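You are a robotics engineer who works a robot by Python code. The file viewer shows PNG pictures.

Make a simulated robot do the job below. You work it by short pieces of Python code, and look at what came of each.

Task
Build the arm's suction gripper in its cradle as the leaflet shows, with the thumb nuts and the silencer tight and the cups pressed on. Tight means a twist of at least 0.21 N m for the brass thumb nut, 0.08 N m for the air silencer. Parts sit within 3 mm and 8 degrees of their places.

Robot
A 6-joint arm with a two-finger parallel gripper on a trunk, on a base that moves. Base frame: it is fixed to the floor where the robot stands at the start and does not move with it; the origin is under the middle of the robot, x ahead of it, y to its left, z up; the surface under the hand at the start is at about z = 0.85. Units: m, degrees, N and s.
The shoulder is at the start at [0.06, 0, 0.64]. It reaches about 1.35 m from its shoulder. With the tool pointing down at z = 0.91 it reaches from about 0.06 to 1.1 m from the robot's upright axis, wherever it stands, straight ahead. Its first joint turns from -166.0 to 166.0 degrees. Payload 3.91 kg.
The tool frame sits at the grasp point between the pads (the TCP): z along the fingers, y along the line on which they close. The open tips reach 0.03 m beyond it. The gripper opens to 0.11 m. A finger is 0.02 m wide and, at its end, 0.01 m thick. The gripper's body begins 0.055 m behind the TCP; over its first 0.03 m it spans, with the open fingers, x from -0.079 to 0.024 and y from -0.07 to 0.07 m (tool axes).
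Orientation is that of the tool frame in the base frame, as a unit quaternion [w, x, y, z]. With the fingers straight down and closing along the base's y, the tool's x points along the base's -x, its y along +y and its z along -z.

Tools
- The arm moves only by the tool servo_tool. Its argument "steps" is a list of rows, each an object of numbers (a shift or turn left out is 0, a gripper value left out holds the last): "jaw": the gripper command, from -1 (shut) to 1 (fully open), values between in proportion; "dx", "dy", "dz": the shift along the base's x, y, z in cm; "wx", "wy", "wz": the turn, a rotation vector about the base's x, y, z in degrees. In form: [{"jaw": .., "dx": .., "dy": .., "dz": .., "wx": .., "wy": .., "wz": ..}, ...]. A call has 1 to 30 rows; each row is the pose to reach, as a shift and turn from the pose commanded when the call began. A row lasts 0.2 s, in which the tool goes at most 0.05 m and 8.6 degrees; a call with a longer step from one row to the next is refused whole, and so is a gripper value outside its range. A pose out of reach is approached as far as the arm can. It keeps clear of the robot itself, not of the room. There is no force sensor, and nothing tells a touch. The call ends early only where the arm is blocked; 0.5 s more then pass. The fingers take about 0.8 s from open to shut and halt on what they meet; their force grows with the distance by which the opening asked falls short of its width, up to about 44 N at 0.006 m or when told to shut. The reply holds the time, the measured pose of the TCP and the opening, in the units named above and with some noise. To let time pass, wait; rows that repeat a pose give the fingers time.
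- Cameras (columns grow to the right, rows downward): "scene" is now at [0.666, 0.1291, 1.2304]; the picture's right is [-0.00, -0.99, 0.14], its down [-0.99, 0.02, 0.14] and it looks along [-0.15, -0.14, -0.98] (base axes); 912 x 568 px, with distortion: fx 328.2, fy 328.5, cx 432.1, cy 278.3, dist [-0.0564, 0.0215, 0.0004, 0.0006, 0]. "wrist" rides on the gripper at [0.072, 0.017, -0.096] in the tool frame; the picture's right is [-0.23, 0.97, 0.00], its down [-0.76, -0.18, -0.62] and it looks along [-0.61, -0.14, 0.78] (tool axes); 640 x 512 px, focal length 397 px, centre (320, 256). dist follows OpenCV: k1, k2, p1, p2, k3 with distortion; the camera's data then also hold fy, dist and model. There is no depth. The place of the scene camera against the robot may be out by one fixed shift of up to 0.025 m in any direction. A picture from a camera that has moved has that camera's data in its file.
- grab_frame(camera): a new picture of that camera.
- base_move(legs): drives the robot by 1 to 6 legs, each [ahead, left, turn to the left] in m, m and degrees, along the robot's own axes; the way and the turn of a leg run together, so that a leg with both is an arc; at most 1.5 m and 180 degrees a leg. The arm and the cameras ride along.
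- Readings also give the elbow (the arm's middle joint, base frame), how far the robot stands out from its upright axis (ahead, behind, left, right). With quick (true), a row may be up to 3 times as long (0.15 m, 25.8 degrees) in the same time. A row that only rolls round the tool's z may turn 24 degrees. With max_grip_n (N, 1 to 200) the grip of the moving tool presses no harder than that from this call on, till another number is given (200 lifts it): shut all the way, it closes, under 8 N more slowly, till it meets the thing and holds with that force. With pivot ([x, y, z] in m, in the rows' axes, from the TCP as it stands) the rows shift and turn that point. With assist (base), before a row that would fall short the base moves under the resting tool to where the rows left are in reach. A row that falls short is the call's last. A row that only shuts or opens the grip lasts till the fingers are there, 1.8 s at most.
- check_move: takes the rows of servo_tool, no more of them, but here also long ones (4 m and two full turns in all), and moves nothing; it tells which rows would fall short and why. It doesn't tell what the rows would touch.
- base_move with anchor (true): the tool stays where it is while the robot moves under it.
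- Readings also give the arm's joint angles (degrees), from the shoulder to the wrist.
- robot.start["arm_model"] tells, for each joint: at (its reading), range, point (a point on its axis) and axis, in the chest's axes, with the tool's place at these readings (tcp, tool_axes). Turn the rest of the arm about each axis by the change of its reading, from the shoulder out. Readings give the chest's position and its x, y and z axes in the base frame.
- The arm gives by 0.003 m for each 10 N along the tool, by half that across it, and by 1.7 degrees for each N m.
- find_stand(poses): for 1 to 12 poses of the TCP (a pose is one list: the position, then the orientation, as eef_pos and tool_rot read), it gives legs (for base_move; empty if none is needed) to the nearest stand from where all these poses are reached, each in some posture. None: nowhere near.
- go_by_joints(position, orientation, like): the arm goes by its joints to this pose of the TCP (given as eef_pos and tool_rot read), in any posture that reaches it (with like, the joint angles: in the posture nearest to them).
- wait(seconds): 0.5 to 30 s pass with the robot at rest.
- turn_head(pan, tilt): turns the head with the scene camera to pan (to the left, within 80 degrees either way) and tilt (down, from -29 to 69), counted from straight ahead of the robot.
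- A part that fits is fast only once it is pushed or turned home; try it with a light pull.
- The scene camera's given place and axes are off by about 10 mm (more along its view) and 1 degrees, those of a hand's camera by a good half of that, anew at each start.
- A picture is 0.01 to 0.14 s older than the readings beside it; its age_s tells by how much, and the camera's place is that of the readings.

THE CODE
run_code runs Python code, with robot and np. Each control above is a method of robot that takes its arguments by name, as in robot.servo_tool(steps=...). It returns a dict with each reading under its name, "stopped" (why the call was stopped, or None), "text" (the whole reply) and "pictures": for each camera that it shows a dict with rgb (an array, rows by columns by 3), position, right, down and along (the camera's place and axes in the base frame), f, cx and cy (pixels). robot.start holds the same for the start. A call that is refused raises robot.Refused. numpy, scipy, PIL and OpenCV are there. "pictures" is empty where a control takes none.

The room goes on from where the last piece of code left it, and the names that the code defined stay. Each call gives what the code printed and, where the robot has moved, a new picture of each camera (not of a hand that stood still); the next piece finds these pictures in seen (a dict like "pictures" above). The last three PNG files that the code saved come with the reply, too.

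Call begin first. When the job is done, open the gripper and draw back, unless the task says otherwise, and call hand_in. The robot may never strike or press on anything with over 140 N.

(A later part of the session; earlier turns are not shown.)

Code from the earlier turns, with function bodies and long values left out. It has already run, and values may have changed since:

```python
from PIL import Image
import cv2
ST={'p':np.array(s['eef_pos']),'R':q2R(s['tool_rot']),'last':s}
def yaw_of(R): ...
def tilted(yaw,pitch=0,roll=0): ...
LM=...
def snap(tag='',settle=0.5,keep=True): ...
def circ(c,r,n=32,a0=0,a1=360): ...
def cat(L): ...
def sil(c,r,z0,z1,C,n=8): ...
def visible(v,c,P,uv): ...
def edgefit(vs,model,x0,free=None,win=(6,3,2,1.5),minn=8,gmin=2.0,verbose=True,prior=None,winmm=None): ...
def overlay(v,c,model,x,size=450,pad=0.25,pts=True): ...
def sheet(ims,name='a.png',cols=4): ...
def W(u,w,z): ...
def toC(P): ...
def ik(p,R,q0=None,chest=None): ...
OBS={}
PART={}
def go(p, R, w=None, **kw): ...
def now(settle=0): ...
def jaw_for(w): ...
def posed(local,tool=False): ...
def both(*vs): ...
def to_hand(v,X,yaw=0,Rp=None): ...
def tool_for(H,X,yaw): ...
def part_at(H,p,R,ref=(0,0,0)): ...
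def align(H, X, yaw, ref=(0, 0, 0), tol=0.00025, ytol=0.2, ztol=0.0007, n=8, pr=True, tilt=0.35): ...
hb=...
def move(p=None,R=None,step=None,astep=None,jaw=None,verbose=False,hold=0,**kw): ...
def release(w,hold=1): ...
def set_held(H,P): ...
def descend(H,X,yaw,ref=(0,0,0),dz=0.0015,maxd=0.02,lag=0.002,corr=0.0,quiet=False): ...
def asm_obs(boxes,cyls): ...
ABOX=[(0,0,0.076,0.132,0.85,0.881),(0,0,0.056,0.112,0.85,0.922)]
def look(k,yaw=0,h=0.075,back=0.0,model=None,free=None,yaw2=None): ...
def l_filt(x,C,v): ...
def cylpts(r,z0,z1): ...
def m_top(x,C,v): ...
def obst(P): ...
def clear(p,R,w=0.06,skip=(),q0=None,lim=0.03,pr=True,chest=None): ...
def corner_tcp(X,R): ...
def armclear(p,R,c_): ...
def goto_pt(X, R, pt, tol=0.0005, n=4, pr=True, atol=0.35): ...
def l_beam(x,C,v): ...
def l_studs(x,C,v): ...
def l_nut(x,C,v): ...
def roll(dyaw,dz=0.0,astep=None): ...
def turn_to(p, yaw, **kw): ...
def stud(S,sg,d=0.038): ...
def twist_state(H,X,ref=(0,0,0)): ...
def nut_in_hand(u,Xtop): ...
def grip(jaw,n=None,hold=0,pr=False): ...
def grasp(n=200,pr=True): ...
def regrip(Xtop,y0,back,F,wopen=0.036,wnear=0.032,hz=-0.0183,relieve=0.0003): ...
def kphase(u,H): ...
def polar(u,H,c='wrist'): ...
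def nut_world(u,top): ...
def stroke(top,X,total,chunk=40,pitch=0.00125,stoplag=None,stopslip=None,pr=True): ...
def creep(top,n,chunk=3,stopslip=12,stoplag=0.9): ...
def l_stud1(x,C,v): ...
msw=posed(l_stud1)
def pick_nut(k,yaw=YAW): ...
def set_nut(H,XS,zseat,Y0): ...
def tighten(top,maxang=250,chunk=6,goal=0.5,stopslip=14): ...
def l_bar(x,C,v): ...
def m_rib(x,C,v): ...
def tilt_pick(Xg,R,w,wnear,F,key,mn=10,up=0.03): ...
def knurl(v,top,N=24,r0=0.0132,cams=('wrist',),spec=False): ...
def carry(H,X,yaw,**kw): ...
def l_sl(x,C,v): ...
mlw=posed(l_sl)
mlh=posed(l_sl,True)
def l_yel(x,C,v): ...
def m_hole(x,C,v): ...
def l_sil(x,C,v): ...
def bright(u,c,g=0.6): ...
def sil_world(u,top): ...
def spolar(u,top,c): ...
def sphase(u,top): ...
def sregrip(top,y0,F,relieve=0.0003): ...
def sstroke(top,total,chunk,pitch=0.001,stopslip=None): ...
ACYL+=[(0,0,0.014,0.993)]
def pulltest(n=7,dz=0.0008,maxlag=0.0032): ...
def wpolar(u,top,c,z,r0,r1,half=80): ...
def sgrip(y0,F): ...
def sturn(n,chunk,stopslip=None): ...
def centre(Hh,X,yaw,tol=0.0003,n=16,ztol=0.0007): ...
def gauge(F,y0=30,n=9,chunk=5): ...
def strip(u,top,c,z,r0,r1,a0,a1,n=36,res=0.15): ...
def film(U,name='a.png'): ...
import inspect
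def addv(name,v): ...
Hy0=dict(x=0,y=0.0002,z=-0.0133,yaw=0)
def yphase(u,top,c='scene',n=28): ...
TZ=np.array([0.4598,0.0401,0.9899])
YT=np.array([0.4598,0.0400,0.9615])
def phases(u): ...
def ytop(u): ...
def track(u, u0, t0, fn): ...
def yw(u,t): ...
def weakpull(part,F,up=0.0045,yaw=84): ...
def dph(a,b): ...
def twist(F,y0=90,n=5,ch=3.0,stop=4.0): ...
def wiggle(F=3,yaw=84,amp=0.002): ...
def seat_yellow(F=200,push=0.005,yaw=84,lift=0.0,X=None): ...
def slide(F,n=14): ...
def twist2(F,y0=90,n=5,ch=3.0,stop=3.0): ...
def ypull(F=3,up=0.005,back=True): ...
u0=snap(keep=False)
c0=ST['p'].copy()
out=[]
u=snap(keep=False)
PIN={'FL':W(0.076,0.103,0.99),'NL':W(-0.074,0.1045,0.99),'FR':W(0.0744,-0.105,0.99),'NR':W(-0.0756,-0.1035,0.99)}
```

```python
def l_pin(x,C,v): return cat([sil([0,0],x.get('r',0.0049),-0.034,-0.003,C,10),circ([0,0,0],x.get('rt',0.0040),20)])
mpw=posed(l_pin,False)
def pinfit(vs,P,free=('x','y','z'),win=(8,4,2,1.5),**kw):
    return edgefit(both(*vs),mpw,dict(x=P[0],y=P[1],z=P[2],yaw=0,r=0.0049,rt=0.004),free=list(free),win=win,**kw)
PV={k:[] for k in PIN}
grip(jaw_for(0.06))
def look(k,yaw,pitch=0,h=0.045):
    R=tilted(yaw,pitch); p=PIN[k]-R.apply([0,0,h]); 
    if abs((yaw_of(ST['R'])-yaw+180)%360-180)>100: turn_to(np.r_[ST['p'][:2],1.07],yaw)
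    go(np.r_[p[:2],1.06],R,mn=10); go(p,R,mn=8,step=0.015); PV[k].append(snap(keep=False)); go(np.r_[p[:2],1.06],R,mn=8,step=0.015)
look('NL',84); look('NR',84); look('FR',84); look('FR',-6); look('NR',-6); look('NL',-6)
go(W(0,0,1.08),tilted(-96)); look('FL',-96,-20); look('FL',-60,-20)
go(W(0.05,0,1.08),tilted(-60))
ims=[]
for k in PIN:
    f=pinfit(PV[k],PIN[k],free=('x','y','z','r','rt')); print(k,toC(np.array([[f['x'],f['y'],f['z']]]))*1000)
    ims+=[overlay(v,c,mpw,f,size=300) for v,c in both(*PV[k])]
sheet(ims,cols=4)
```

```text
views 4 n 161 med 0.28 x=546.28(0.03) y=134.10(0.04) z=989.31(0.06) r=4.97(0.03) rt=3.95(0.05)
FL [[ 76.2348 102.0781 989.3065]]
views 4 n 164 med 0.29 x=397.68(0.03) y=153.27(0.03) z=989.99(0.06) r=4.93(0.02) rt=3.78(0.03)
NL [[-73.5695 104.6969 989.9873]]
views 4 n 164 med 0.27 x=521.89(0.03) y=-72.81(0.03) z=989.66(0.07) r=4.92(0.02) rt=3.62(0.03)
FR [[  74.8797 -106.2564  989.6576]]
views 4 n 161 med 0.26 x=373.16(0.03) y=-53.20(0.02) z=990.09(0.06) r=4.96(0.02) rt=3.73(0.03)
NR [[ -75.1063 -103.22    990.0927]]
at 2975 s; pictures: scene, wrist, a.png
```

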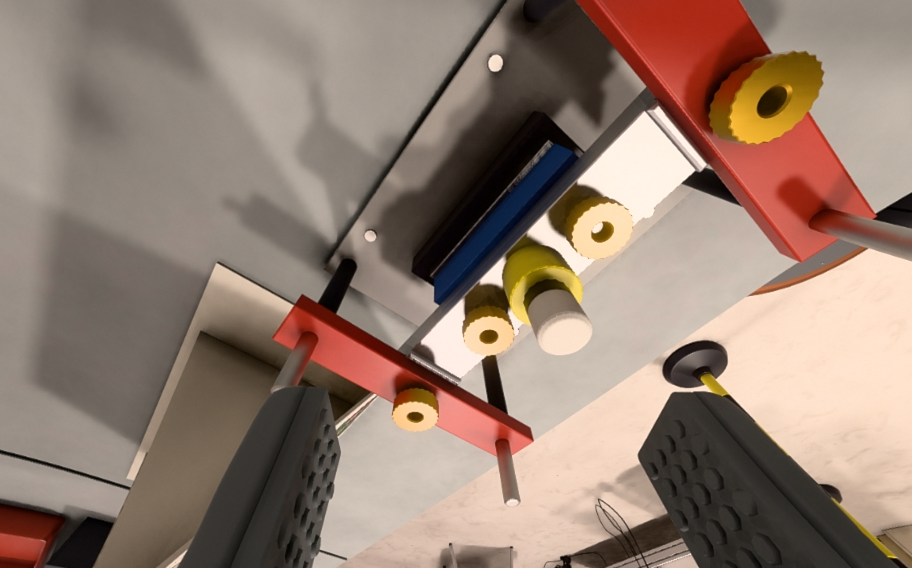

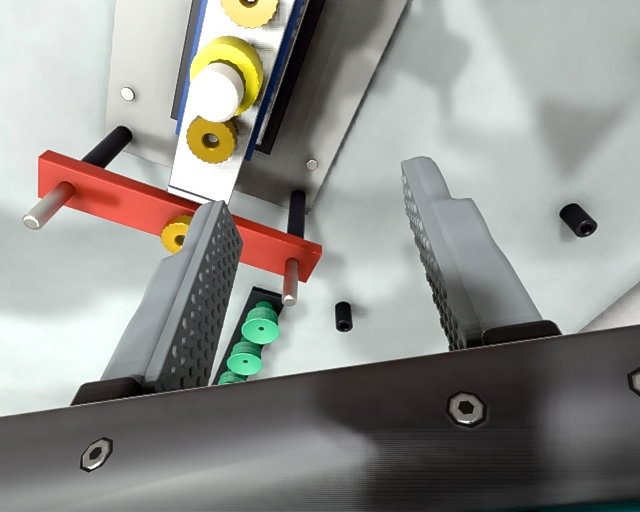

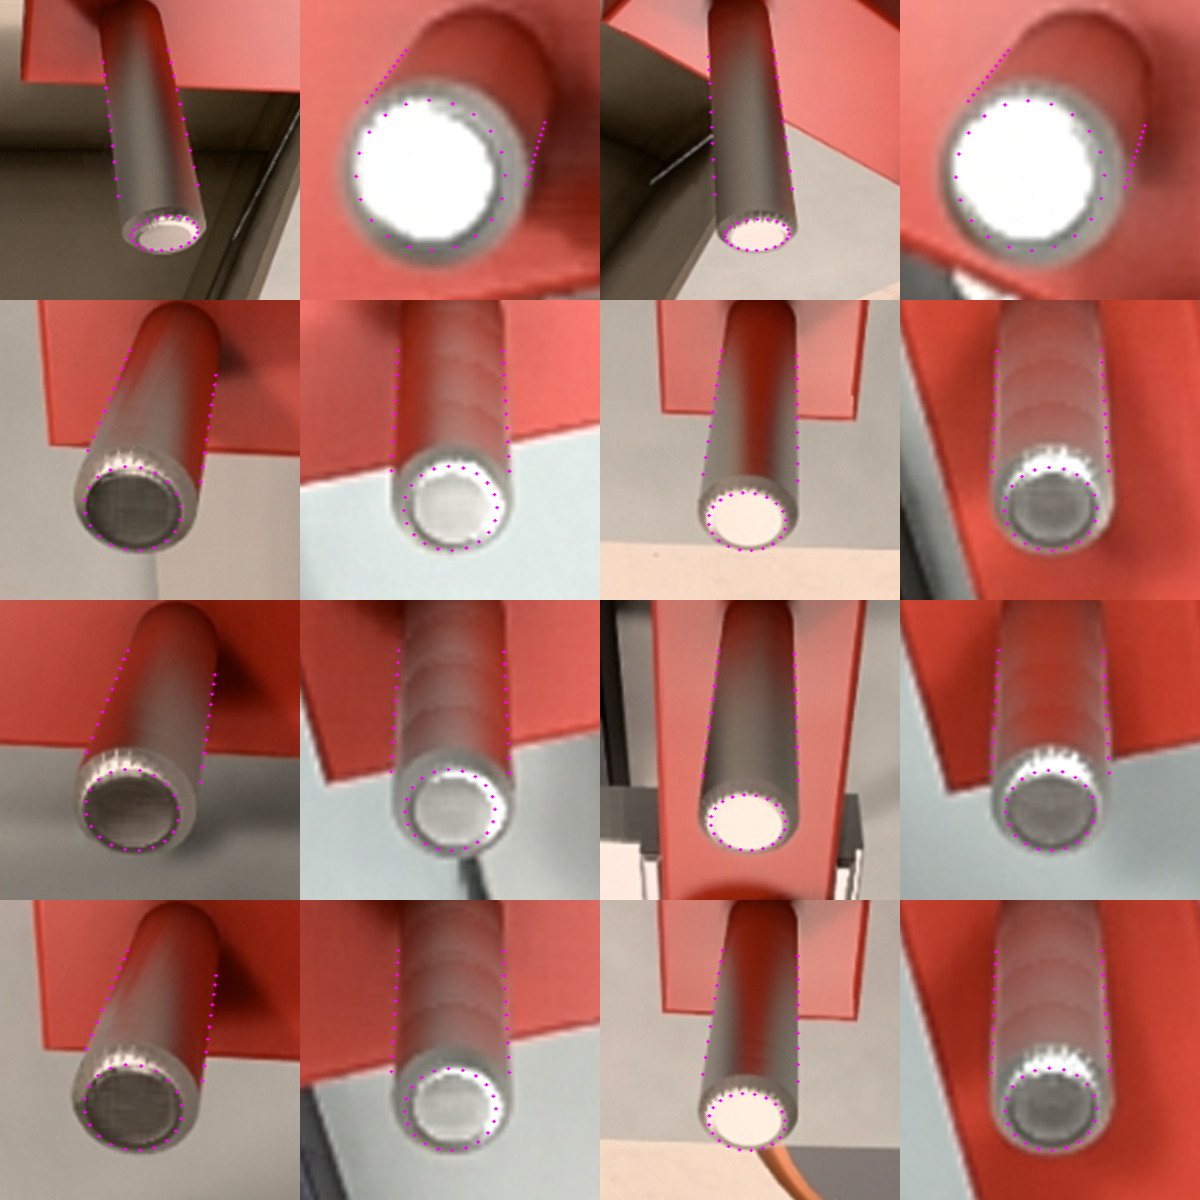

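```python
for k in PIN:
    f=edgefit(both(*PV[k]),mpw,dict(x=PIN[k][0],y=PIN[k][1],z=0.9901,yaw=0,r=0.00495,rt=0.0037),free=['x','y'],win=(8,4,2,1.5),verbose=False); PIN[k]=np.array([f['x'],f['y'],0.9901]); print(k,(toC(PIN[k][None])*1000).round(2))
ACYL[:]=[c for c in ACYL if not (c[2]==0.005 and c[3]==0.99)]+[(*toC(PIN[k][None])[0][:2],0.005,0.99) for k in PIN]; asm_obs(ABOX,ACYL)
def slfit(vs,X,free=('x','y','z'),win=(8,4,2,1.5),**kw):
    f=edgefit(both(*vs),mlw,dict(x=X[0],y=X[1],z=X[2],yaw=0,ri=0.0058),free=list(free),win=win,**kw); return f,np.array([f['x'],f['y'],f['z']])
def Hgrip(pitch,depth,zp=0.02):
    # hand-frame pose of an upright round part whose top is `depth` above the pad point
    R=tilted(0,pitch); p=-np.array([0,0,depth])-R.apply([0,0.0002,zp]); return to_hand(dict(p=p,R=R),[0,0,0],0)
def hover_sleeve(key,yaw,pitch):
    X=np.array([PART[key]['x'],PART[key]['y'],0.880]); Hg=Hgrip(pitch,0.010); p,R=tool_for(Hg,X,yaw)
    go(np.r_[p[:2],max(1.06,ST['p'][2])],R,jaw=jaw_for(0.045),mn=10)
    go(p+[0,0,0.045],R,mn=8,step=0.025); va=snap(keep=False)
    go(p+[0,0,0.022],R,mn=6,step=0.012,skip=('fing-'+key,'fing-table')); vb=snap(keep=False)
    f,X=slfit([va,vb],X); sheet([overlay(v,c,mlw,f,size=350) for v,c in both(va,vb)]); return X,Hg
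go(W(0.1,-0.02,1.09),tilted(-96))
X,Hg=hover_sleeve('slD',-96,-20); print(X,Hg)
```

```text
FL [[ 76.25 102.06 990.1 ]]
NL [[-73.55 104.72 990.1 ]]
FR [[  74.85 -106.21  990.1 ]]
NR [[ -75.11 -103.22  990.1 ]]
views 4 n 298 med 0.43 x=775.25(0.04) y=-19.45(0.05) z=880.13(0.04)
[ 0.7752 -0.0194  0.8801] {'x': np.float64(-0.0034202014332566874), 'y': np.float64(0.00020000000000000012), 'z': np.float64(-0.010603073792140922), 'tx': np.float64(0.0), 'ty': np.float64(-19.99999999999999), 'yaw': np.float64(0.0)}
at 2983 s; pictures: scene, wrist, a.png
```

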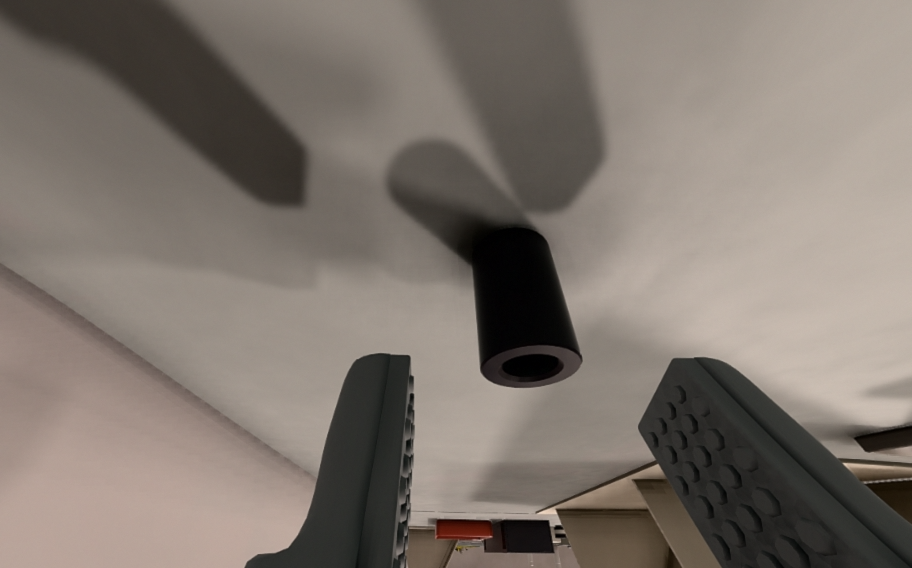

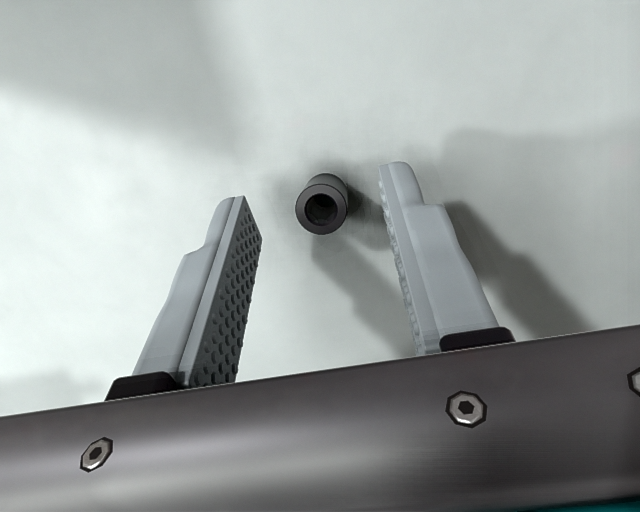

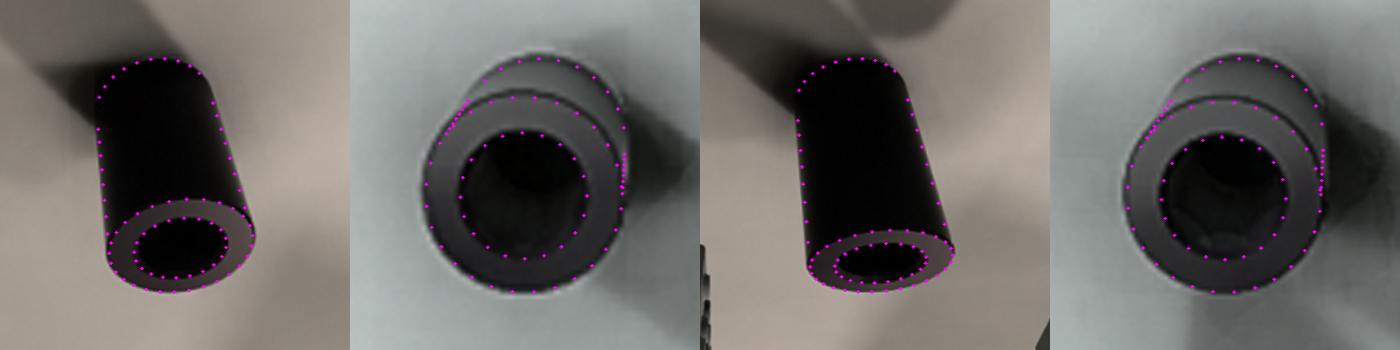

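```python
def slhand(u,H,free=('x','y','z','tx','ty'),win=(6,3,2,1.5),verbose=True):
    f=edgefit(both(u),mlh,dict({k:float(H[k]) for k in ('x','y','z','tx','ty','yaw')},ri=0.0058),free=list(free),win=win,prior=dict(tx=1.0,ty=1.0),verbose=verbose); return {k:f[k] for k in ('x','y','z','tx','ty','yaw','ri')}
def pick_sleeve(key,X,Hg,yaw,F=25):
    p,R=tool_for(Hg,X,yaw); s_=('fing-'+key,'fing-table')
    align(Hg,X+[0,0,0.022],yaw,tol=0.0005,ytol=3,n=3,ztol=0.002,tilt=0.4)
    go(ST['p']-[0,0,0.022],ST['R'],step=0.007,skip=s_,mn=6); align(Hg,X,yaw,tol=0.0004,ytol=3,n=4,ztol=0.001,tilt=0.4)
    grip(jaw_for(0.025)); grasp(F); OBS.pop(key,None)
    u=snap(keep=False); H=to_hand(u,X,yaw); print('expected',{k:round(float(v)*(1000 if k in 'xyz' else 1),2) for k,v in H.items()})
    move(ST['p']+[0,0,0.02],step=0.005); u=snap(keep=False); H=slhand(u,H); set_held(H,cylpts(0.009,-0.03,0))
    sheet([overlay(u,c,mlh,H,size=400) for c in ('scene','wrist')]); return H
Hl=pick_sleeve('slD',X,Hg,-96)
```

```text
align 2 err mm [-0.08 -0.19  0.35] deg [ 0.15 -0.15  0.66] cmd-act [ 0.87  0.54 -0.77]
align 2 err mm [0.03 0.01 0.15] deg [ 0.14 -0.15  0.66] cmd-act [ 0.34  0.07 -1.06]
holding 0.0171
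expected {'x': -3.9, 'y': 0.89, 'z': -10.73, 'tx': -0.51, 'ty': -19.96, 'yaw': 0.7}
views 2 n 114 med 0.37 x=-4.30(0.06) y=0.01(0.07) z=-11.04(0.04) tx=-0.39(0.23) ty=-19.46(0.16)
at 2994 s; pictures: scene, wrist, a.png
```

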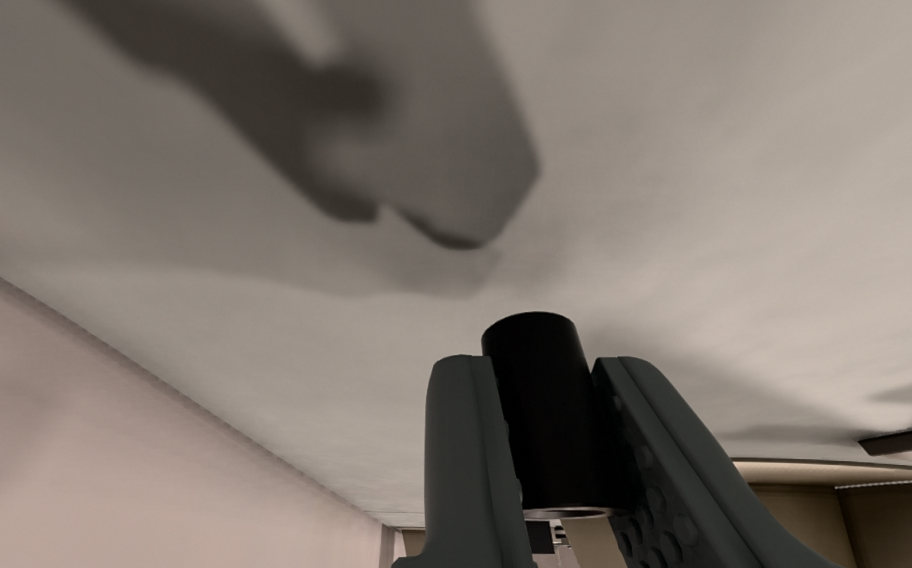

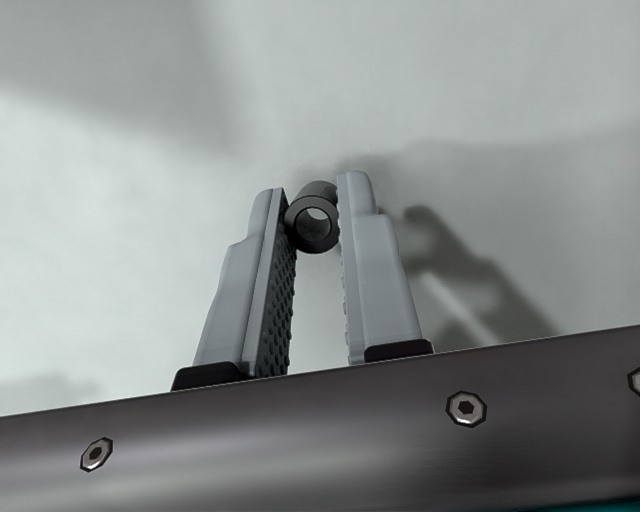

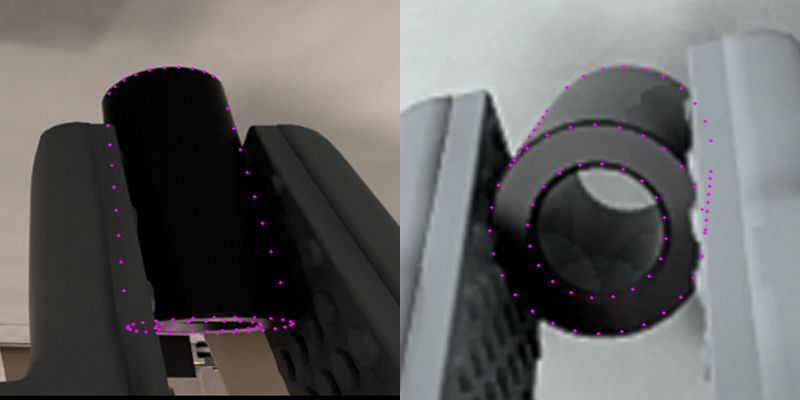

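```python
def over_pin(k,H,yaw,h,fit,via=None,gap=0.003):
    a,Ra=now(); Q,_=part_at(H,a,Ra); zt=0.990+h+0.02
    carry(H,np.r_[Q[:2],zt],yaw_of(ST['R']) if abs(H['ty'])<5 else (part_at(H,a,Ra)[1].as_euler('xyz',degrees=True)[2]))
    for vv in (via or []): carry(H,np.r_[vv[0][:2],zt],vv[1])
    carry(H,np.r_[PIN[k][:2],zt],yaw); u=snap(keep=False); H=fit(u,H)
    f=edgefit(both(u),mpw,dict(x=PIN[k][0],y=PIN[k][1],z=0.9901,yaw=0,r=0.00495,rt=0.0037),free=['x','y'],win=(4,2,1.5)); print('pin now',((np.array([f['x'],f['y']])-PIN[k][:2])*1000).round(2))
    Xt=np.r_[PIN[k][:2],0.990+h+gap]
    align(H,Xt+[0,0,0.004],yaw,ref=(0,0,-h),tol=0.0005,ytol=3,n=3,ztol=0.002,tilt=0.5)
    align(H,Xt,yaw,ref=(0,0,-h),tol=0.00025,ytol=3,n=8,ztol=0.001,tilt=0.5)
    return H
Hl=over_pin('FL',Hl,-96,0.03,slhand,via=[(W(0.09,0.03,1),-96)])
```

```text
views 2 n 110 med 0.36 x=-4.23(0.05) y=-0.09(0.06) z=-11.02(0.04) tx=-0.55(0.25) ty=-19.48(0.16)
views 2 n 62 med 0.41 x=546.40(0.06) y=134.05(0.15)
pin now [ 0.11 -0.04]
align 2 err mm [-0.04 -0.11 -0.28] deg [ 0.29 -0.24  0.49] cmd-act [ 1.09 -0.27 -1.36]
align 6 err mm [-0.34 -0.01 -0.08] deg [ 0.29 -0.24  0.49] cmd-act [ 0.59  0.16 -0.87]
at 3013 s; pictures: scene, wrist
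```

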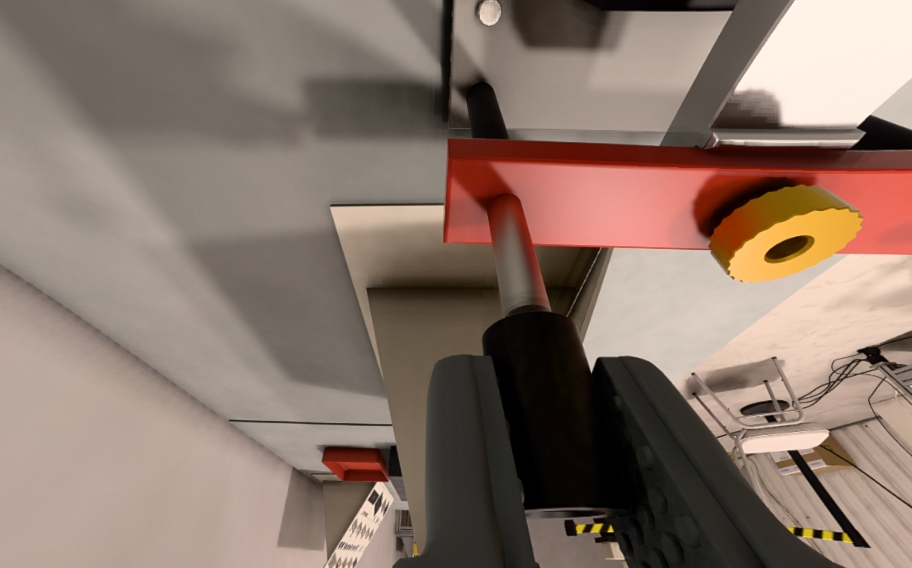

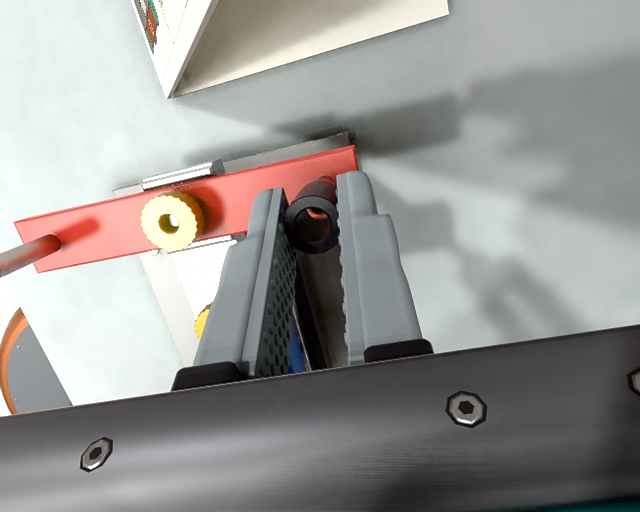

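```python
def lower_sleeve(k,H,yaw):
    Xs=np.r_[PIN[k][:2],0.980]
    p,R=tool_for(H,Xs,yaw); clear(p,R,0.04,skip=('fing-asm','part-asm','part-posts'))
    e,l=descend(H,Xs,yaw,ref=(0,0,-0.03),dz=0.0015,maxd=0.009,lag=0.0016,corr=0.5)
    if l>0.0016: print('resistance'); return False
    e,l=descend(H,Xs,yaw,ref=(0,0,-0.03),dz=0.004,maxd=0.028,lag=0.0018,corr=0.5)
    if l>0.0018: print('resistance'); return False
    e,l=descend(H,Xs,yaw,ref=(0,0,-0.03),dz=0.0012,maxd=0.0108,lag=0.0012,corr=0.3)
    return abs(e[2])<0.0012
ok=lower_sleeve('FL',Hl,-96); print(ok)
```

```text
clear {'fing-posts': 24, 'body-leaflet': 24, 'body-asm': 25} q [-27.   8.   0.  90.  17.  71. 119.] 
start part-goal [ 0.34  0.01 43.08] deg [-0.29  0.24 -0.49] cmd-act [ 0.59  0.16 -0.87] w 0.0168
(0.1 0.3 41.9|0.3) (-0.1 -0.6 40.4|0.3) (0.0 0.5 38.8|0.2) (0.1 -0.2 37.9|0.8) (0.0 0.0 36.3|0.7) (0.1 0.1 34.5|0.4)
tilt [-0.27  0.4  -0.45] w 0.0168
start part-goal [ 0.22  0.12 34.37] deg [-0.27  0.41 -0.45] cmd-act [ 0.59  0.1  -1.16] w 0.0168
(0.1 0.2 30.7|0.3) (-0.0 -0.3 26.1|-0.3) (-0.2 -0.3 22.5|0.1) (-0.4 -0.2 18.2|-0.2) (-0.5 -0.1 14.6|0.2) (0.2 -0.1 10.4|0.0) (0.1 -0.1 6.1|-0.3)
tilt [-0.29  0.24 -0.49] w 0.0168
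start part-goal [0.04 0.01 6.18] deg [-0.29  0.24 -0.49] cmd-act [ 1.3   0.34 -0.97] w 0.0168
(0.1 0.0 5.3|0.3) (0.2 -0.1 4.1|0.3) (0.2 -0.1 3.1|0.5) (0.1 -0.1 1.5|0.1) (0.0 0.0 -0.1|-0.3) (-0.0 0.0 -0.1|0.9) (0.3 0.1 -0.2|2.0)
tilt [-0.14  0.31 -0.44] w 0.0168
True
at 3035 s; pictures: scene, wrist
```

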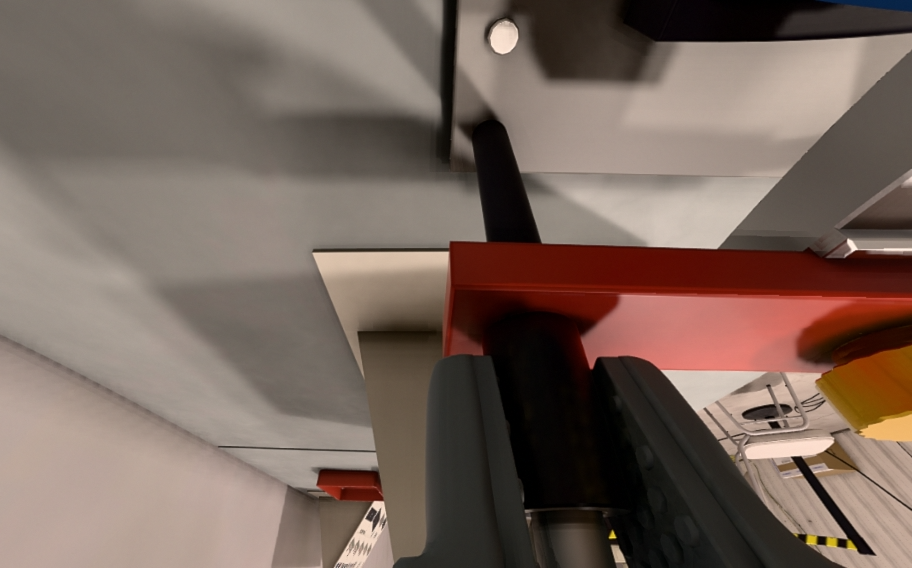

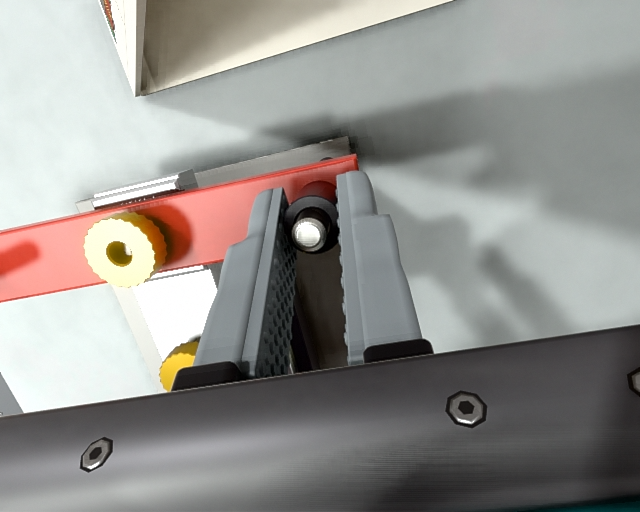

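```python
def leave(k,w=0.035,r=0.009,z=0.98,up=0.05):
    a,_=now(); move(np.r_[ST['p'][:2],a[2]-0.0012]); release(w); ST['held']=None
    ACYL.append((*toC(PIN[k][None])[0][:2],r,z)); asm_obs(ABOX,ACYL)
    move(ST['p']+[0,0,up],step=0.012); u=snap(keep=False); return u
u=leave('FL'); f,X=slfit([u],np.r_[PIN['FL'][:2],0.98]); print('sleeve vs pin',((X-PIN['FL'])*1000).round(2))
go(W(0.09,0.0,1.09),tilted(-96),mn=10)
X,Hg=hover_sleeve('slA',-51,0); print(X)
Hl=pick_sleeve('slA',X,Hg,-51)
```

```text
views 2 n 149 med 0.4 x=546.65(0.06) y=134.14(0.07) z=979.62(0.10)
sleeve vs pin [  0.36   0.06 -10.48]
views 4 n 296 med 0.5 x=608.18(0.06) y=-200.09(0.06) z=880.02(0.07)
[ 0.6082 -0.2001  0.88  ]
align 1 err mm [ 0.2   0.24 -0.38] deg [0.03 0.02 0.15] cmd-act [ 0.39  0.12 -1.24]
align 4 err mm [ 0.    0.24 -0.18] deg [0.02 0.02 0.15] cmd-act [ 0.66  0.13 -1.32]
holding 0.018
expected {'x': -0.7, 'y': 0.55, 'z': -10.17, 'tx': 0.13, 'ty': 0.05, 'yaw': 0.13}
views 2 n 117 med 0.31 x=-0.02(0.05) y=0.01(0.03) z=-9.91(0.03) tx=-0.27(0.13) ty=0.29(0.17)
at 3060 s; pictures: scene, wrist, a.png
```

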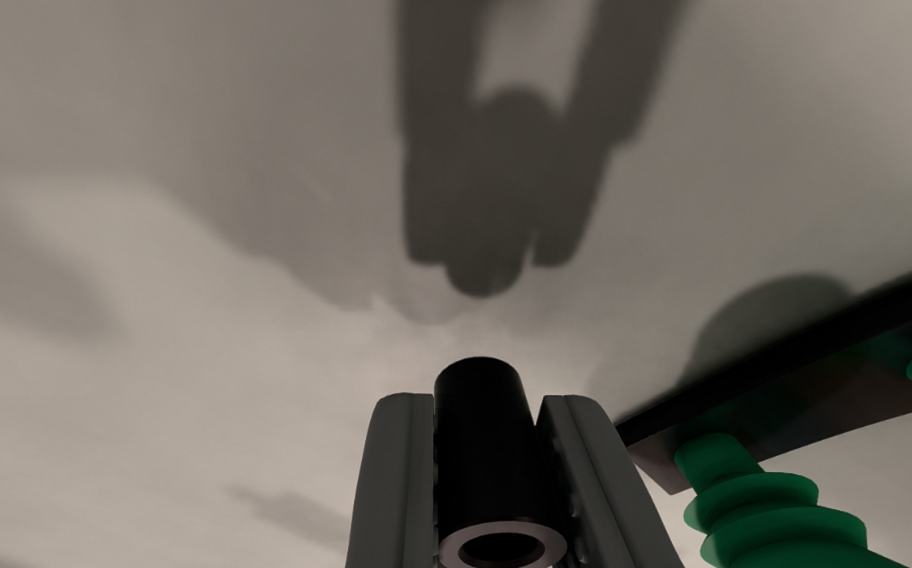

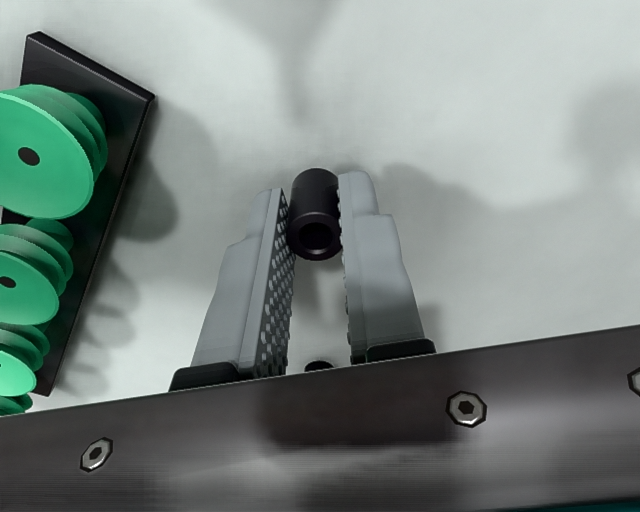

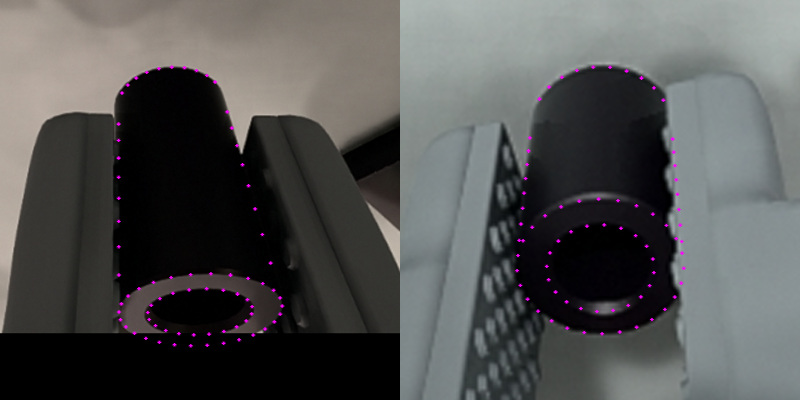

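```python
Hl=over_pin('FR',Hl,-51,0.03,slhand)
ok=lower_sleeve('FR',Hl,-51); print(ok)
if ok:
    u=leave('FR'); f,X=slfit([u],np.r_[PIN['FR'][:2],0.98]); print('sleeve vs pin',((X-PIN['FR'])*1000).round(2))
```

```text
views 2 n 120 med 0.31 x=-0.02(0.05) y=0.01(0.03) z=-9.92(0.03) tx=-0.23(0.14) ty=0.28(0.15)
views 2 n 79 med 0.27 x=521.85(0.05) y=-73.09(0.06)
pin now [-0.01 -0.34]
align 3 err mm [-0.43  0.45 -0.26] deg [-0.18 -0.14  0.  ] cmd-act [ 0.74  0.68 -1.38]
align 3 err mm [-0.03  0.25 -0.06] deg [-0.18 -0.13 -0.  ] cmd-act [ 0.52  1.42 -1.17]
clear {'fing-posts': 25} q [-17.   2.   0.  96.  -0.  81.  68.] 
start part-goal [ 0.03 -0.25 43.06] deg [ 0.18  0.14 -0.  ] cmd-act [ 0.52  1.42 -1.17] w 0.018
(-0.4 0.6 41.8|0.2) (0.5 -0.3 40.4|0.3) (0.1 0.5 39.1|0.5) (-0.3 -0.1 37.1|0.0) (-0.2 -0.1 35.8|0.2) (-0.1 -0.2 34.5|0.4)
tilt [0.18 0.2  0.  ] w 0.018
start part-goal [-0.11 -0.15 34.49] deg [ 0.18  0.2  -0.  ] cmd-act [ 0.48  0.9  -1.6 ] w 0.018
(-0.0 -0.0 30.3|-0.2) (-0.0 0.0 26.3|-0.2) (-0.0 -0.1 22.3|-0.2) (0.1 -0.1 18.3|-0.2) (0.1 0.1 14.4|-0.1) (-0.1 -0.2 10.4|-0.1) (0.1 -0.1 6.5|0.0)
tilt [ 0.2   0.17 -0.  ] w 0.018
start part-goal [ 0.1  -0.14  6.49] deg [ 0.2   0.17 -0.  ] cmd-act [ 0.28  0.9  -1.6 ] w 0.018
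(0.1 -0.0 5.2|-0.1) (-0.3 -0.3 3.9|-0.2) (-0.2 -0.3 2.5|-0.4) (0.0 -0.2 1.1|-0.6) (0.1 -0.1 -0.2|-0.7) (0.1 -0.2 -0.2|0.5) (0.1 -0.2 -0.3|1.6)
tilt [0.17 0.18 0.  ] w 0.018
True
views 2 n 145 med 0.51 x=522.24(0.11) y=-72.76(0.09) z=979.52(0.21)
sleeve vs pin [  0.38  -0.01 -10.58]
at 3099 s; pictures: scene, wrist
```

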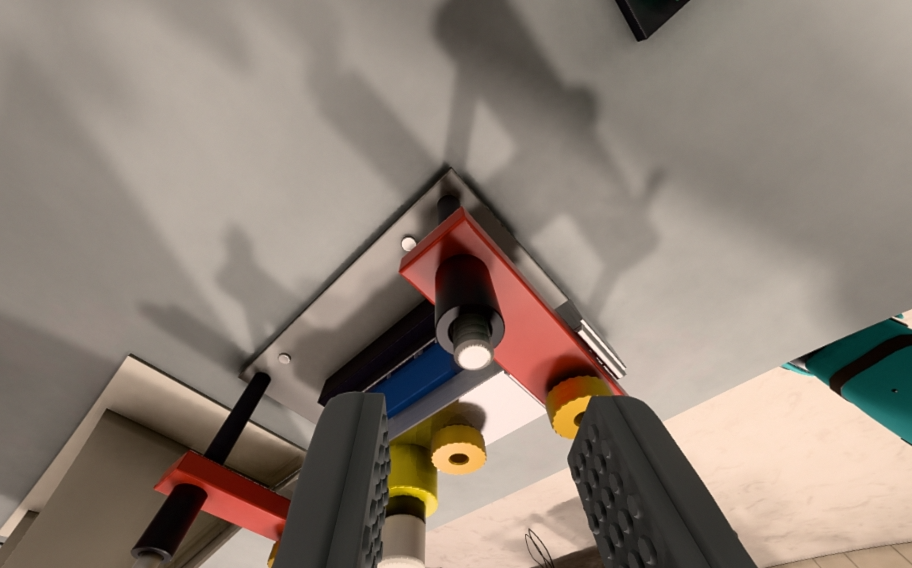

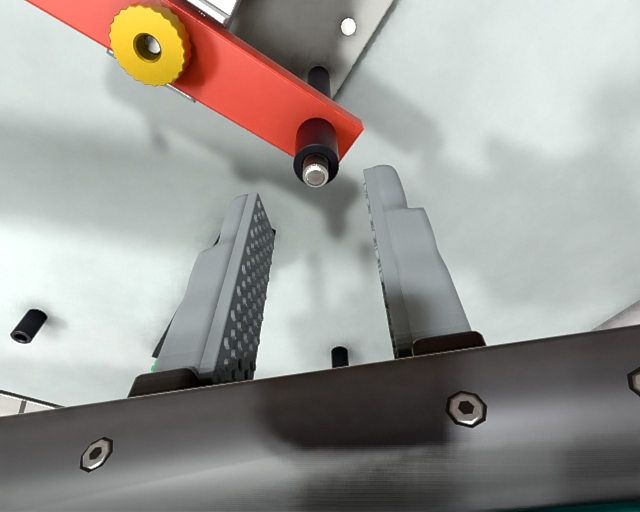

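```python
go(ST['p']+[0,0,0.03],ST['R'])
X,Hg=hover_sleeve('slB',-6,0); print(X)
Hl=pick_sleeve('slB',X,Hg,-6)
```

```text
views 4 n 282 med 0.39 x=668.31(0.04) y=-324.95(0.03) z=879.90(0.06)
[ 0.6683 -0.325   0.8799]
align 1 err mm [ 0.12  0.15 -0.47] deg [-0.12  0.09  0.13] cmd-act [ 0.66  0.4  -1.17]
align 4 err mm [-0.28 -0.05 -0.47] deg [-0.12  0.09  0.13] cmd-act [ 0.35  0.18 -0.93]
holding 0.0169
expected {'x': -0.44, 'y': 0.68, 'z': -10.18, 'tx': -0.2, 'ty': 0.06, 'yaw': 0.15}
views 2 n 107 med 0.37 x=0.03(0.06) y=0.18(0.05) z=-9.81(0.04) tx=0.37(0.20) ty=0.40(0.17)
at 3119 s; pictures: scene, wrist, a.png
```

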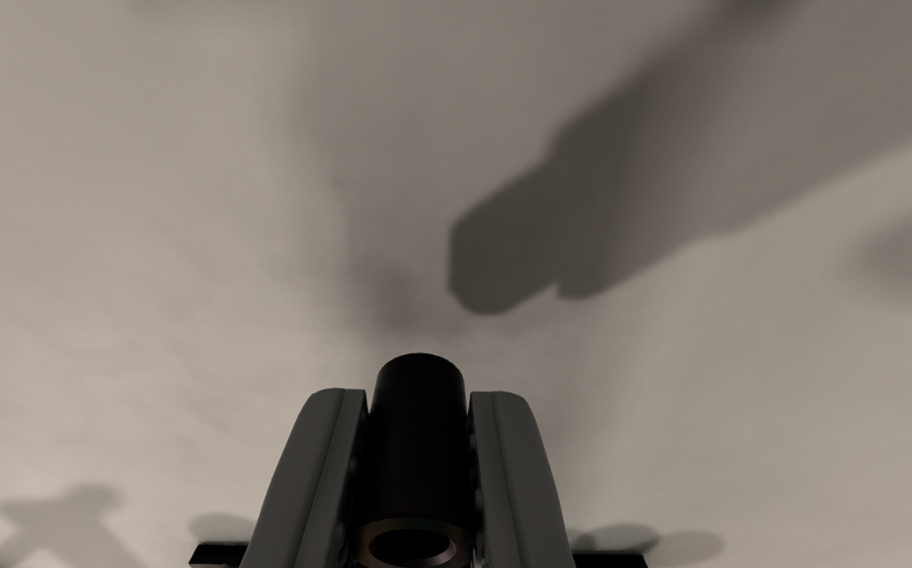

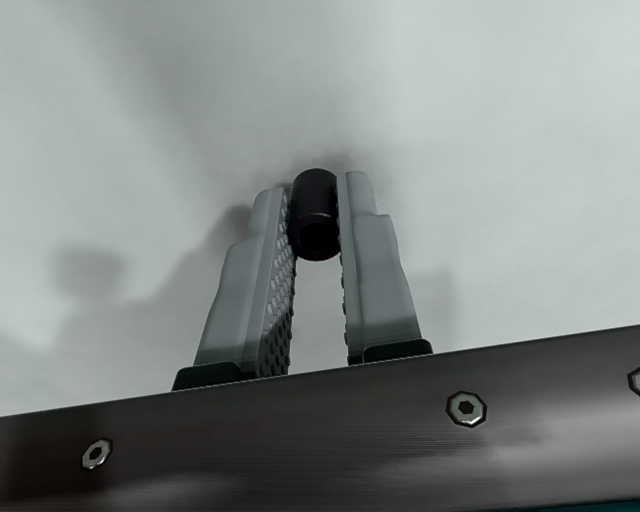

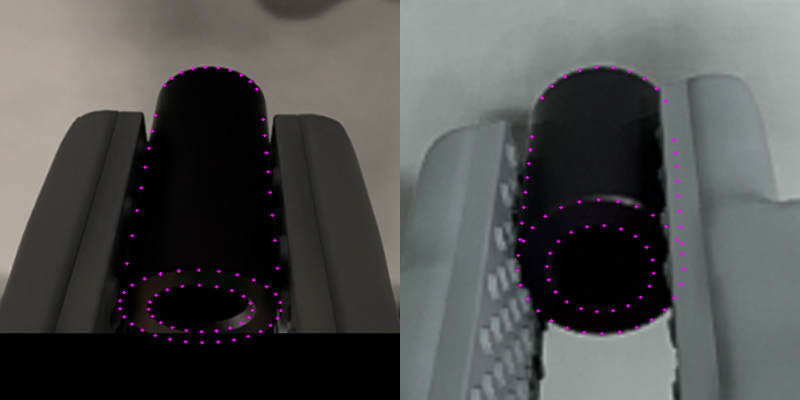

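```python
carry(Hl,[0.64,-0.2,0.915],-6)
Hl=over_pin('NL',Hl,-6,0.03,slhand,via=[(W(0.0,-0.17,1),-6),(W(-0.07,-0.05,1),-6)])
ok=lower_sleeve('NL',Hl,-6); print(ok)
if ok:
    u=leave('NL'); f,X=slfit([u],np.r_[PIN['NL'][:2],0.98]); print('sleeve vs pin',((X-PIN['NL'])*1000).round(2))
```

```text
views 2 n 112 med 0.26 x=0.10(0.03) y=0.14(0.03) z=-9.79(0.02) tx=0.26(0.10) ty=0.49(0.09)
views 2 n 79 med 0.35 x=398.19(0.08) y=153.22(0.05)
pin now [ 0.48 -0.08]
align 1 err mm [-0.32  0.03 -0.34] deg [-0.3   0.06 -0.  ] cmd-act [ 0.21  0.47 -1.6 ]
align 1 err mm [-0.22 -0.07  0.16] deg [-0.3   0.06 -0.  ] cmd-act [-0.01  0.39 -1.44]
clear {'fing-posts': 26} q [-41.   2.   0.  96.  -0.  81.  47.] 
start part-goal [ 0.22  0.07 42.84] deg [ 0.3  -0.06  0.01] cmd-act [-0.01  0.4  -1.44] w 0.0169
(0.1 0.2 40.9|-0.4) (0.0 0.3 39.4|-0.4) (0.0 0.4 37.9|-0.4) (-0.1 0.5 36.4|-0.4) (-0.2 0.5 34.9|-0.4) (-0.3 -0.2 33.5|-0.3)
tilt [ 0.36 -0.07  0.01] w 0.0169
start part-goal [-0.27 -0.18 33.54] deg [ 0.37 -0.07  0.01] cmd-act [ 0.62  0.24 -1.14] w 0.0169
(-0.4 -0.0 29.4|-0.1) (-0.5 0.1 25.9|0.4) (0.2 0.1 21.3|-0.2) (0.2 -0.2 17.7|0.1) (0.3 -0.0 13.8|0.2) (0.2 -0.0 9.4|-0.2) (0.3 0.1 5.5|-0.1)
tilt [0.31 0.11 0.01] w 0.0169
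start part-goal [0.28 0.07 5.48] deg [0.31 0.12 0.01] cmd-act [ 0.17 -0.08 -1.08] w 0.0169
(0.2 0.1 3.9|-0.4) (0.0 0.3 2.8|-0.2) (0.3 0.3 1.6|-0.3) (0.3 0.4 -0.0|-0.7) (0.2 0.4 -0.3|0.3) (-0.1 -0.1 -0.3|1.5)
tilt [ 0.36 -0.07  0.02] w 0.0169
True
views 2 n 144 med 0.49 x=397.78(0.10) y=152.87(0.07) z=979.64(0.17)
sleeve vs pin [  0.07  -0.42 -10.46]
at 3162 s; pictures: scene, wrist
```

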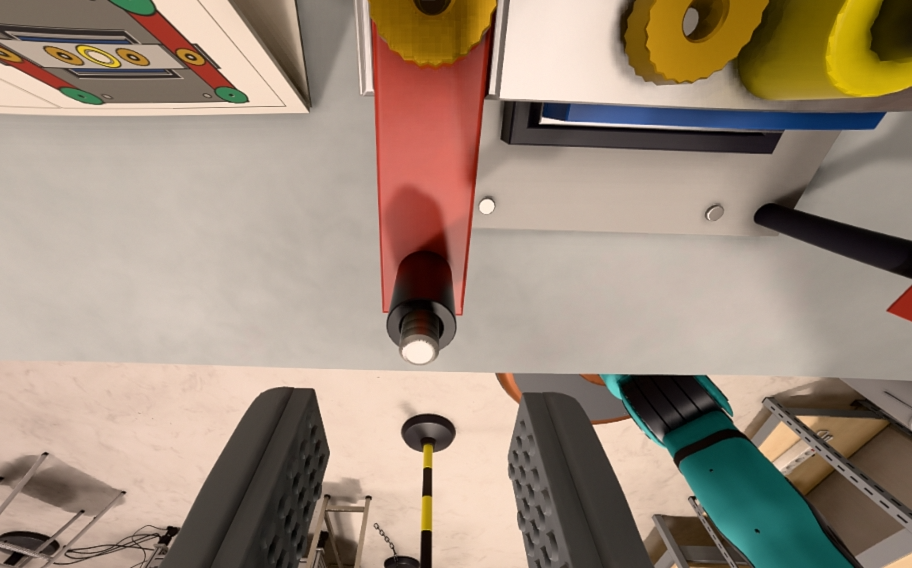

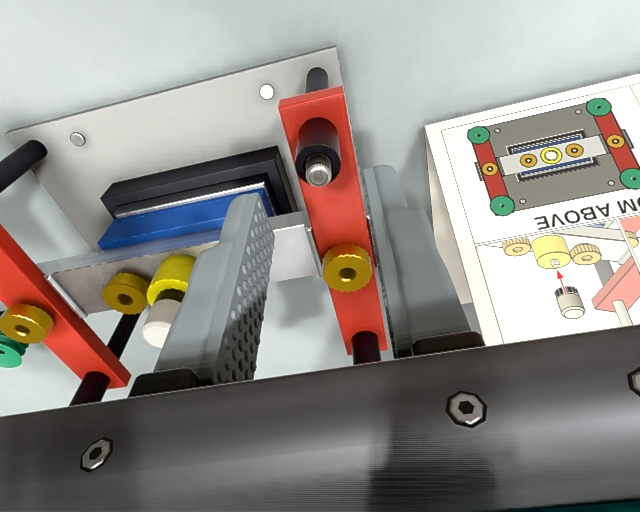

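```python
go(ST['p']+[0,0,0.03],ST['R'])
X,Hg=hover_sleeve('slC',-6,0); print(X)
Hl=pick_sleeve('slC',X,Hg,-6)
```

```text
views 4 n 288 med 0.51 x=360.63(0.05) y=-403.22(0.06) z=879.83(0.07)
[ 0.3606 -0.4032  0.8798]
align 1 err mm [-0.46 -0.18 -0.03] deg [0.2  0.05 0.19] cmd-act [ 0.04  0.03 -0.94]
align 3 err mm [0.44 0.01 0.46] deg [0.19 0.05 0.2 ] cmd-act [ 0.75  0.23 -0.51]
holding 0.0169
expected {'x': -0.19, 'y': 0.58, 'z': -9.79, 'tx': 0.12, 'ty': 0.0, 'yaw': 0.19}
views 2 n 114 med 0.38 x=0.72(0.06) y=0.14(0.05) z=-9.69(0.05) tx=0.51(0.18) ty=0.37(0.19)
at 3182 s; pictures: scene, wrist, a.png
```

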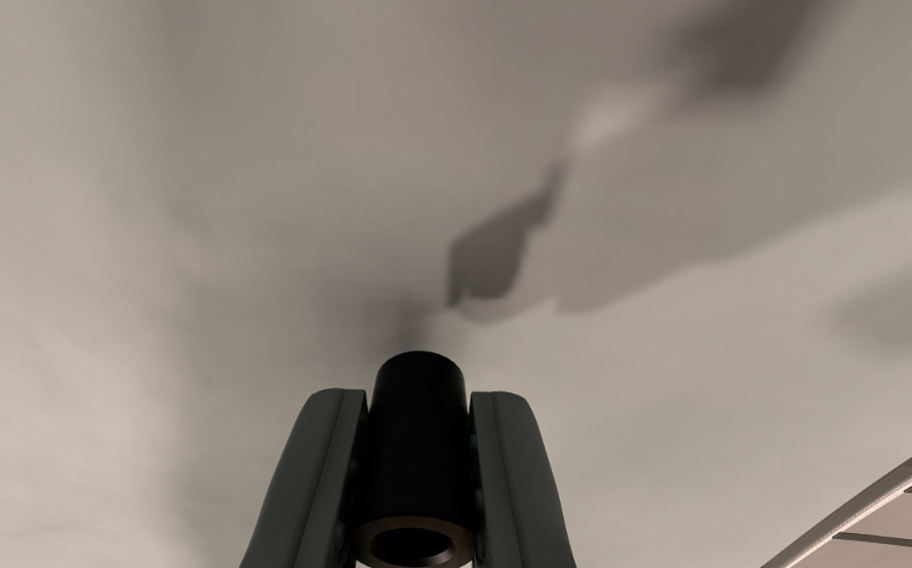

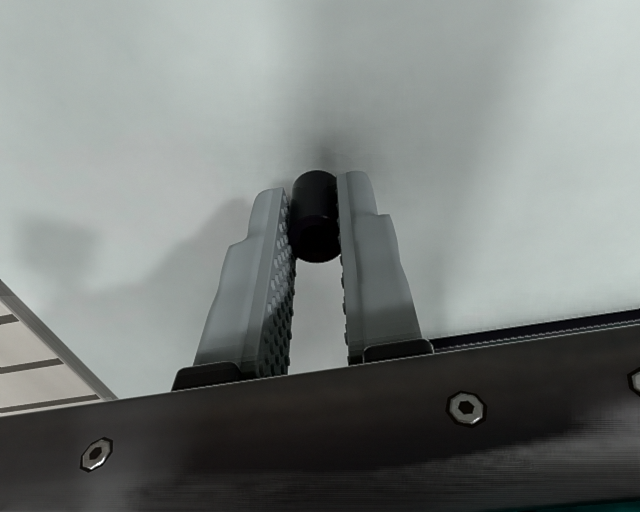

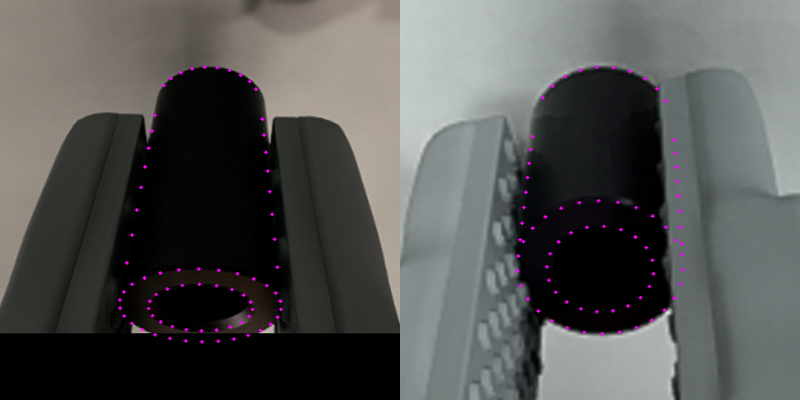

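```python
carry(Hl,np.r_[W(-0.07,-0.24,1)[:2],0.905],-6)
Hl=over_pin('NR',Hl,-6,0.03,slhand)
ok=lower_sleeve('NR',Hl,-6); print(ok)
if ok:
    u=leave('NR'); f,X=slfit([u],np.r_[PIN['NR'][:2],0.98]); print('sleeve vs pin',((X-PIN['NR'])*1000).round(2))
    go(ST['p']+[0,0,0.02],ST['R'])
    CUP=[np.array([*LM['cup%d'%i][:2],0.896]) for i in range(4)]
    CV=[]
    go(np.r_[CUP[0][:2]+[-0.07,-0.03],1.05],tilted(-6),jaw=jaw_for(0.08))
    go(np.r_[CUP[0][:2]+[-0.055,-0.02],0.91],tilted(-6,25),mn=8,step=0.02); CV.append(snap(keep=False))
    Image.fromarray(cv2.resize(CV[0]['wrist']['rgb'],None,fx=2,fy=2,interpolation=cv2.INTER_CUBIC)).save('a.png')
```

```text
views 2 n 109 med 0.25 x=0.78(0.03) y=0.12(0.02) z=-9.68(0.02) tx=0.27(0.13) ty=0.50(0.11)
views 2 n 78 med 0.36 x=373.67(0.10) y=-53.19(0.06)
pin now [0.52 0.01]
align 1 err mm [-0.36  0.39  0.29] deg [ 0.11 -0.07  0.03] cmd-act [ 0.36  1.52 -0.85]
align 5 err mm [-0.25 -0.11  0.48] deg [ 0.12 -0.08  0.03] cmd-act [-0.19  0.63 -0.62]
clear {'fing-posts': 26} q [-24. -11.   0. 109.  -0.  81.  30.] 
start part-goal [ 0.25  0.11 42.52] deg [-0.12  0.08 -0.03] cmd-act [-0.19  0.63 -0.62] w 0.0169
(0.2 -0.3 41.4|0.4) (0.1 -0.2 39.9|0.4) (-0.0 0.0 38.5|0.5) (-0.1 -0.2 37.0|0.5) (-0.1 -0.2 35.9|0.9) (-0.1 0.2 33.7|0.2)
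tilt [-0.12  0.08 -0.03] w 0.0169
start part-goal [-0.15  0.31 33.72] deg [-0.12  0.08 -0.03] cmd-act [ 0.21  0.43 -0.82] w 0.0169
(-0.2 -0.1 30.6|0.9) (-0.3 -0.2 26.4|0.7) (-0.5 -0.2 21.8|0.1) (-0.4 0.3 18.6|0.9) (0.1 -0.1 14.6|0.9) (0.1 -0.4 10.5|0.8) (-0.0 0.2 5.6|-0.1)
tilt [-0.12  0.08 -0.04] w 0.0169
start part-goal [-0.05  0.2   5.72] deg [-0.12  0.08 -0.03] cmd-act [ 0.77  0.6  -0.82] w 0.0169
(-0.2 0.3 4.7|0.2) (-0.2 0.0 3.5|0.2) (0.2 0.2 2.5|0.4) (0.1 -0.2 1.3|0.4) (0.2 0.2 0.2|0.5) (-0.0 0.1 -0.3|1.2) (-0.0 0.0 -0.3|2.4)
tilt [-0.1   0.06 -0.05] w 0.0169
True
views 2 n 142 med 0.55 x=373.49(0.11) y=-53.44(0.08) z=979.64(0.18)
sleeve vs pin [  0.34  -0.24 -10.46]
min clear {'fing-cup0': 14, 'fing-cup1': 11}
at 3231 s; pictures: scene, wrist, a.png
```

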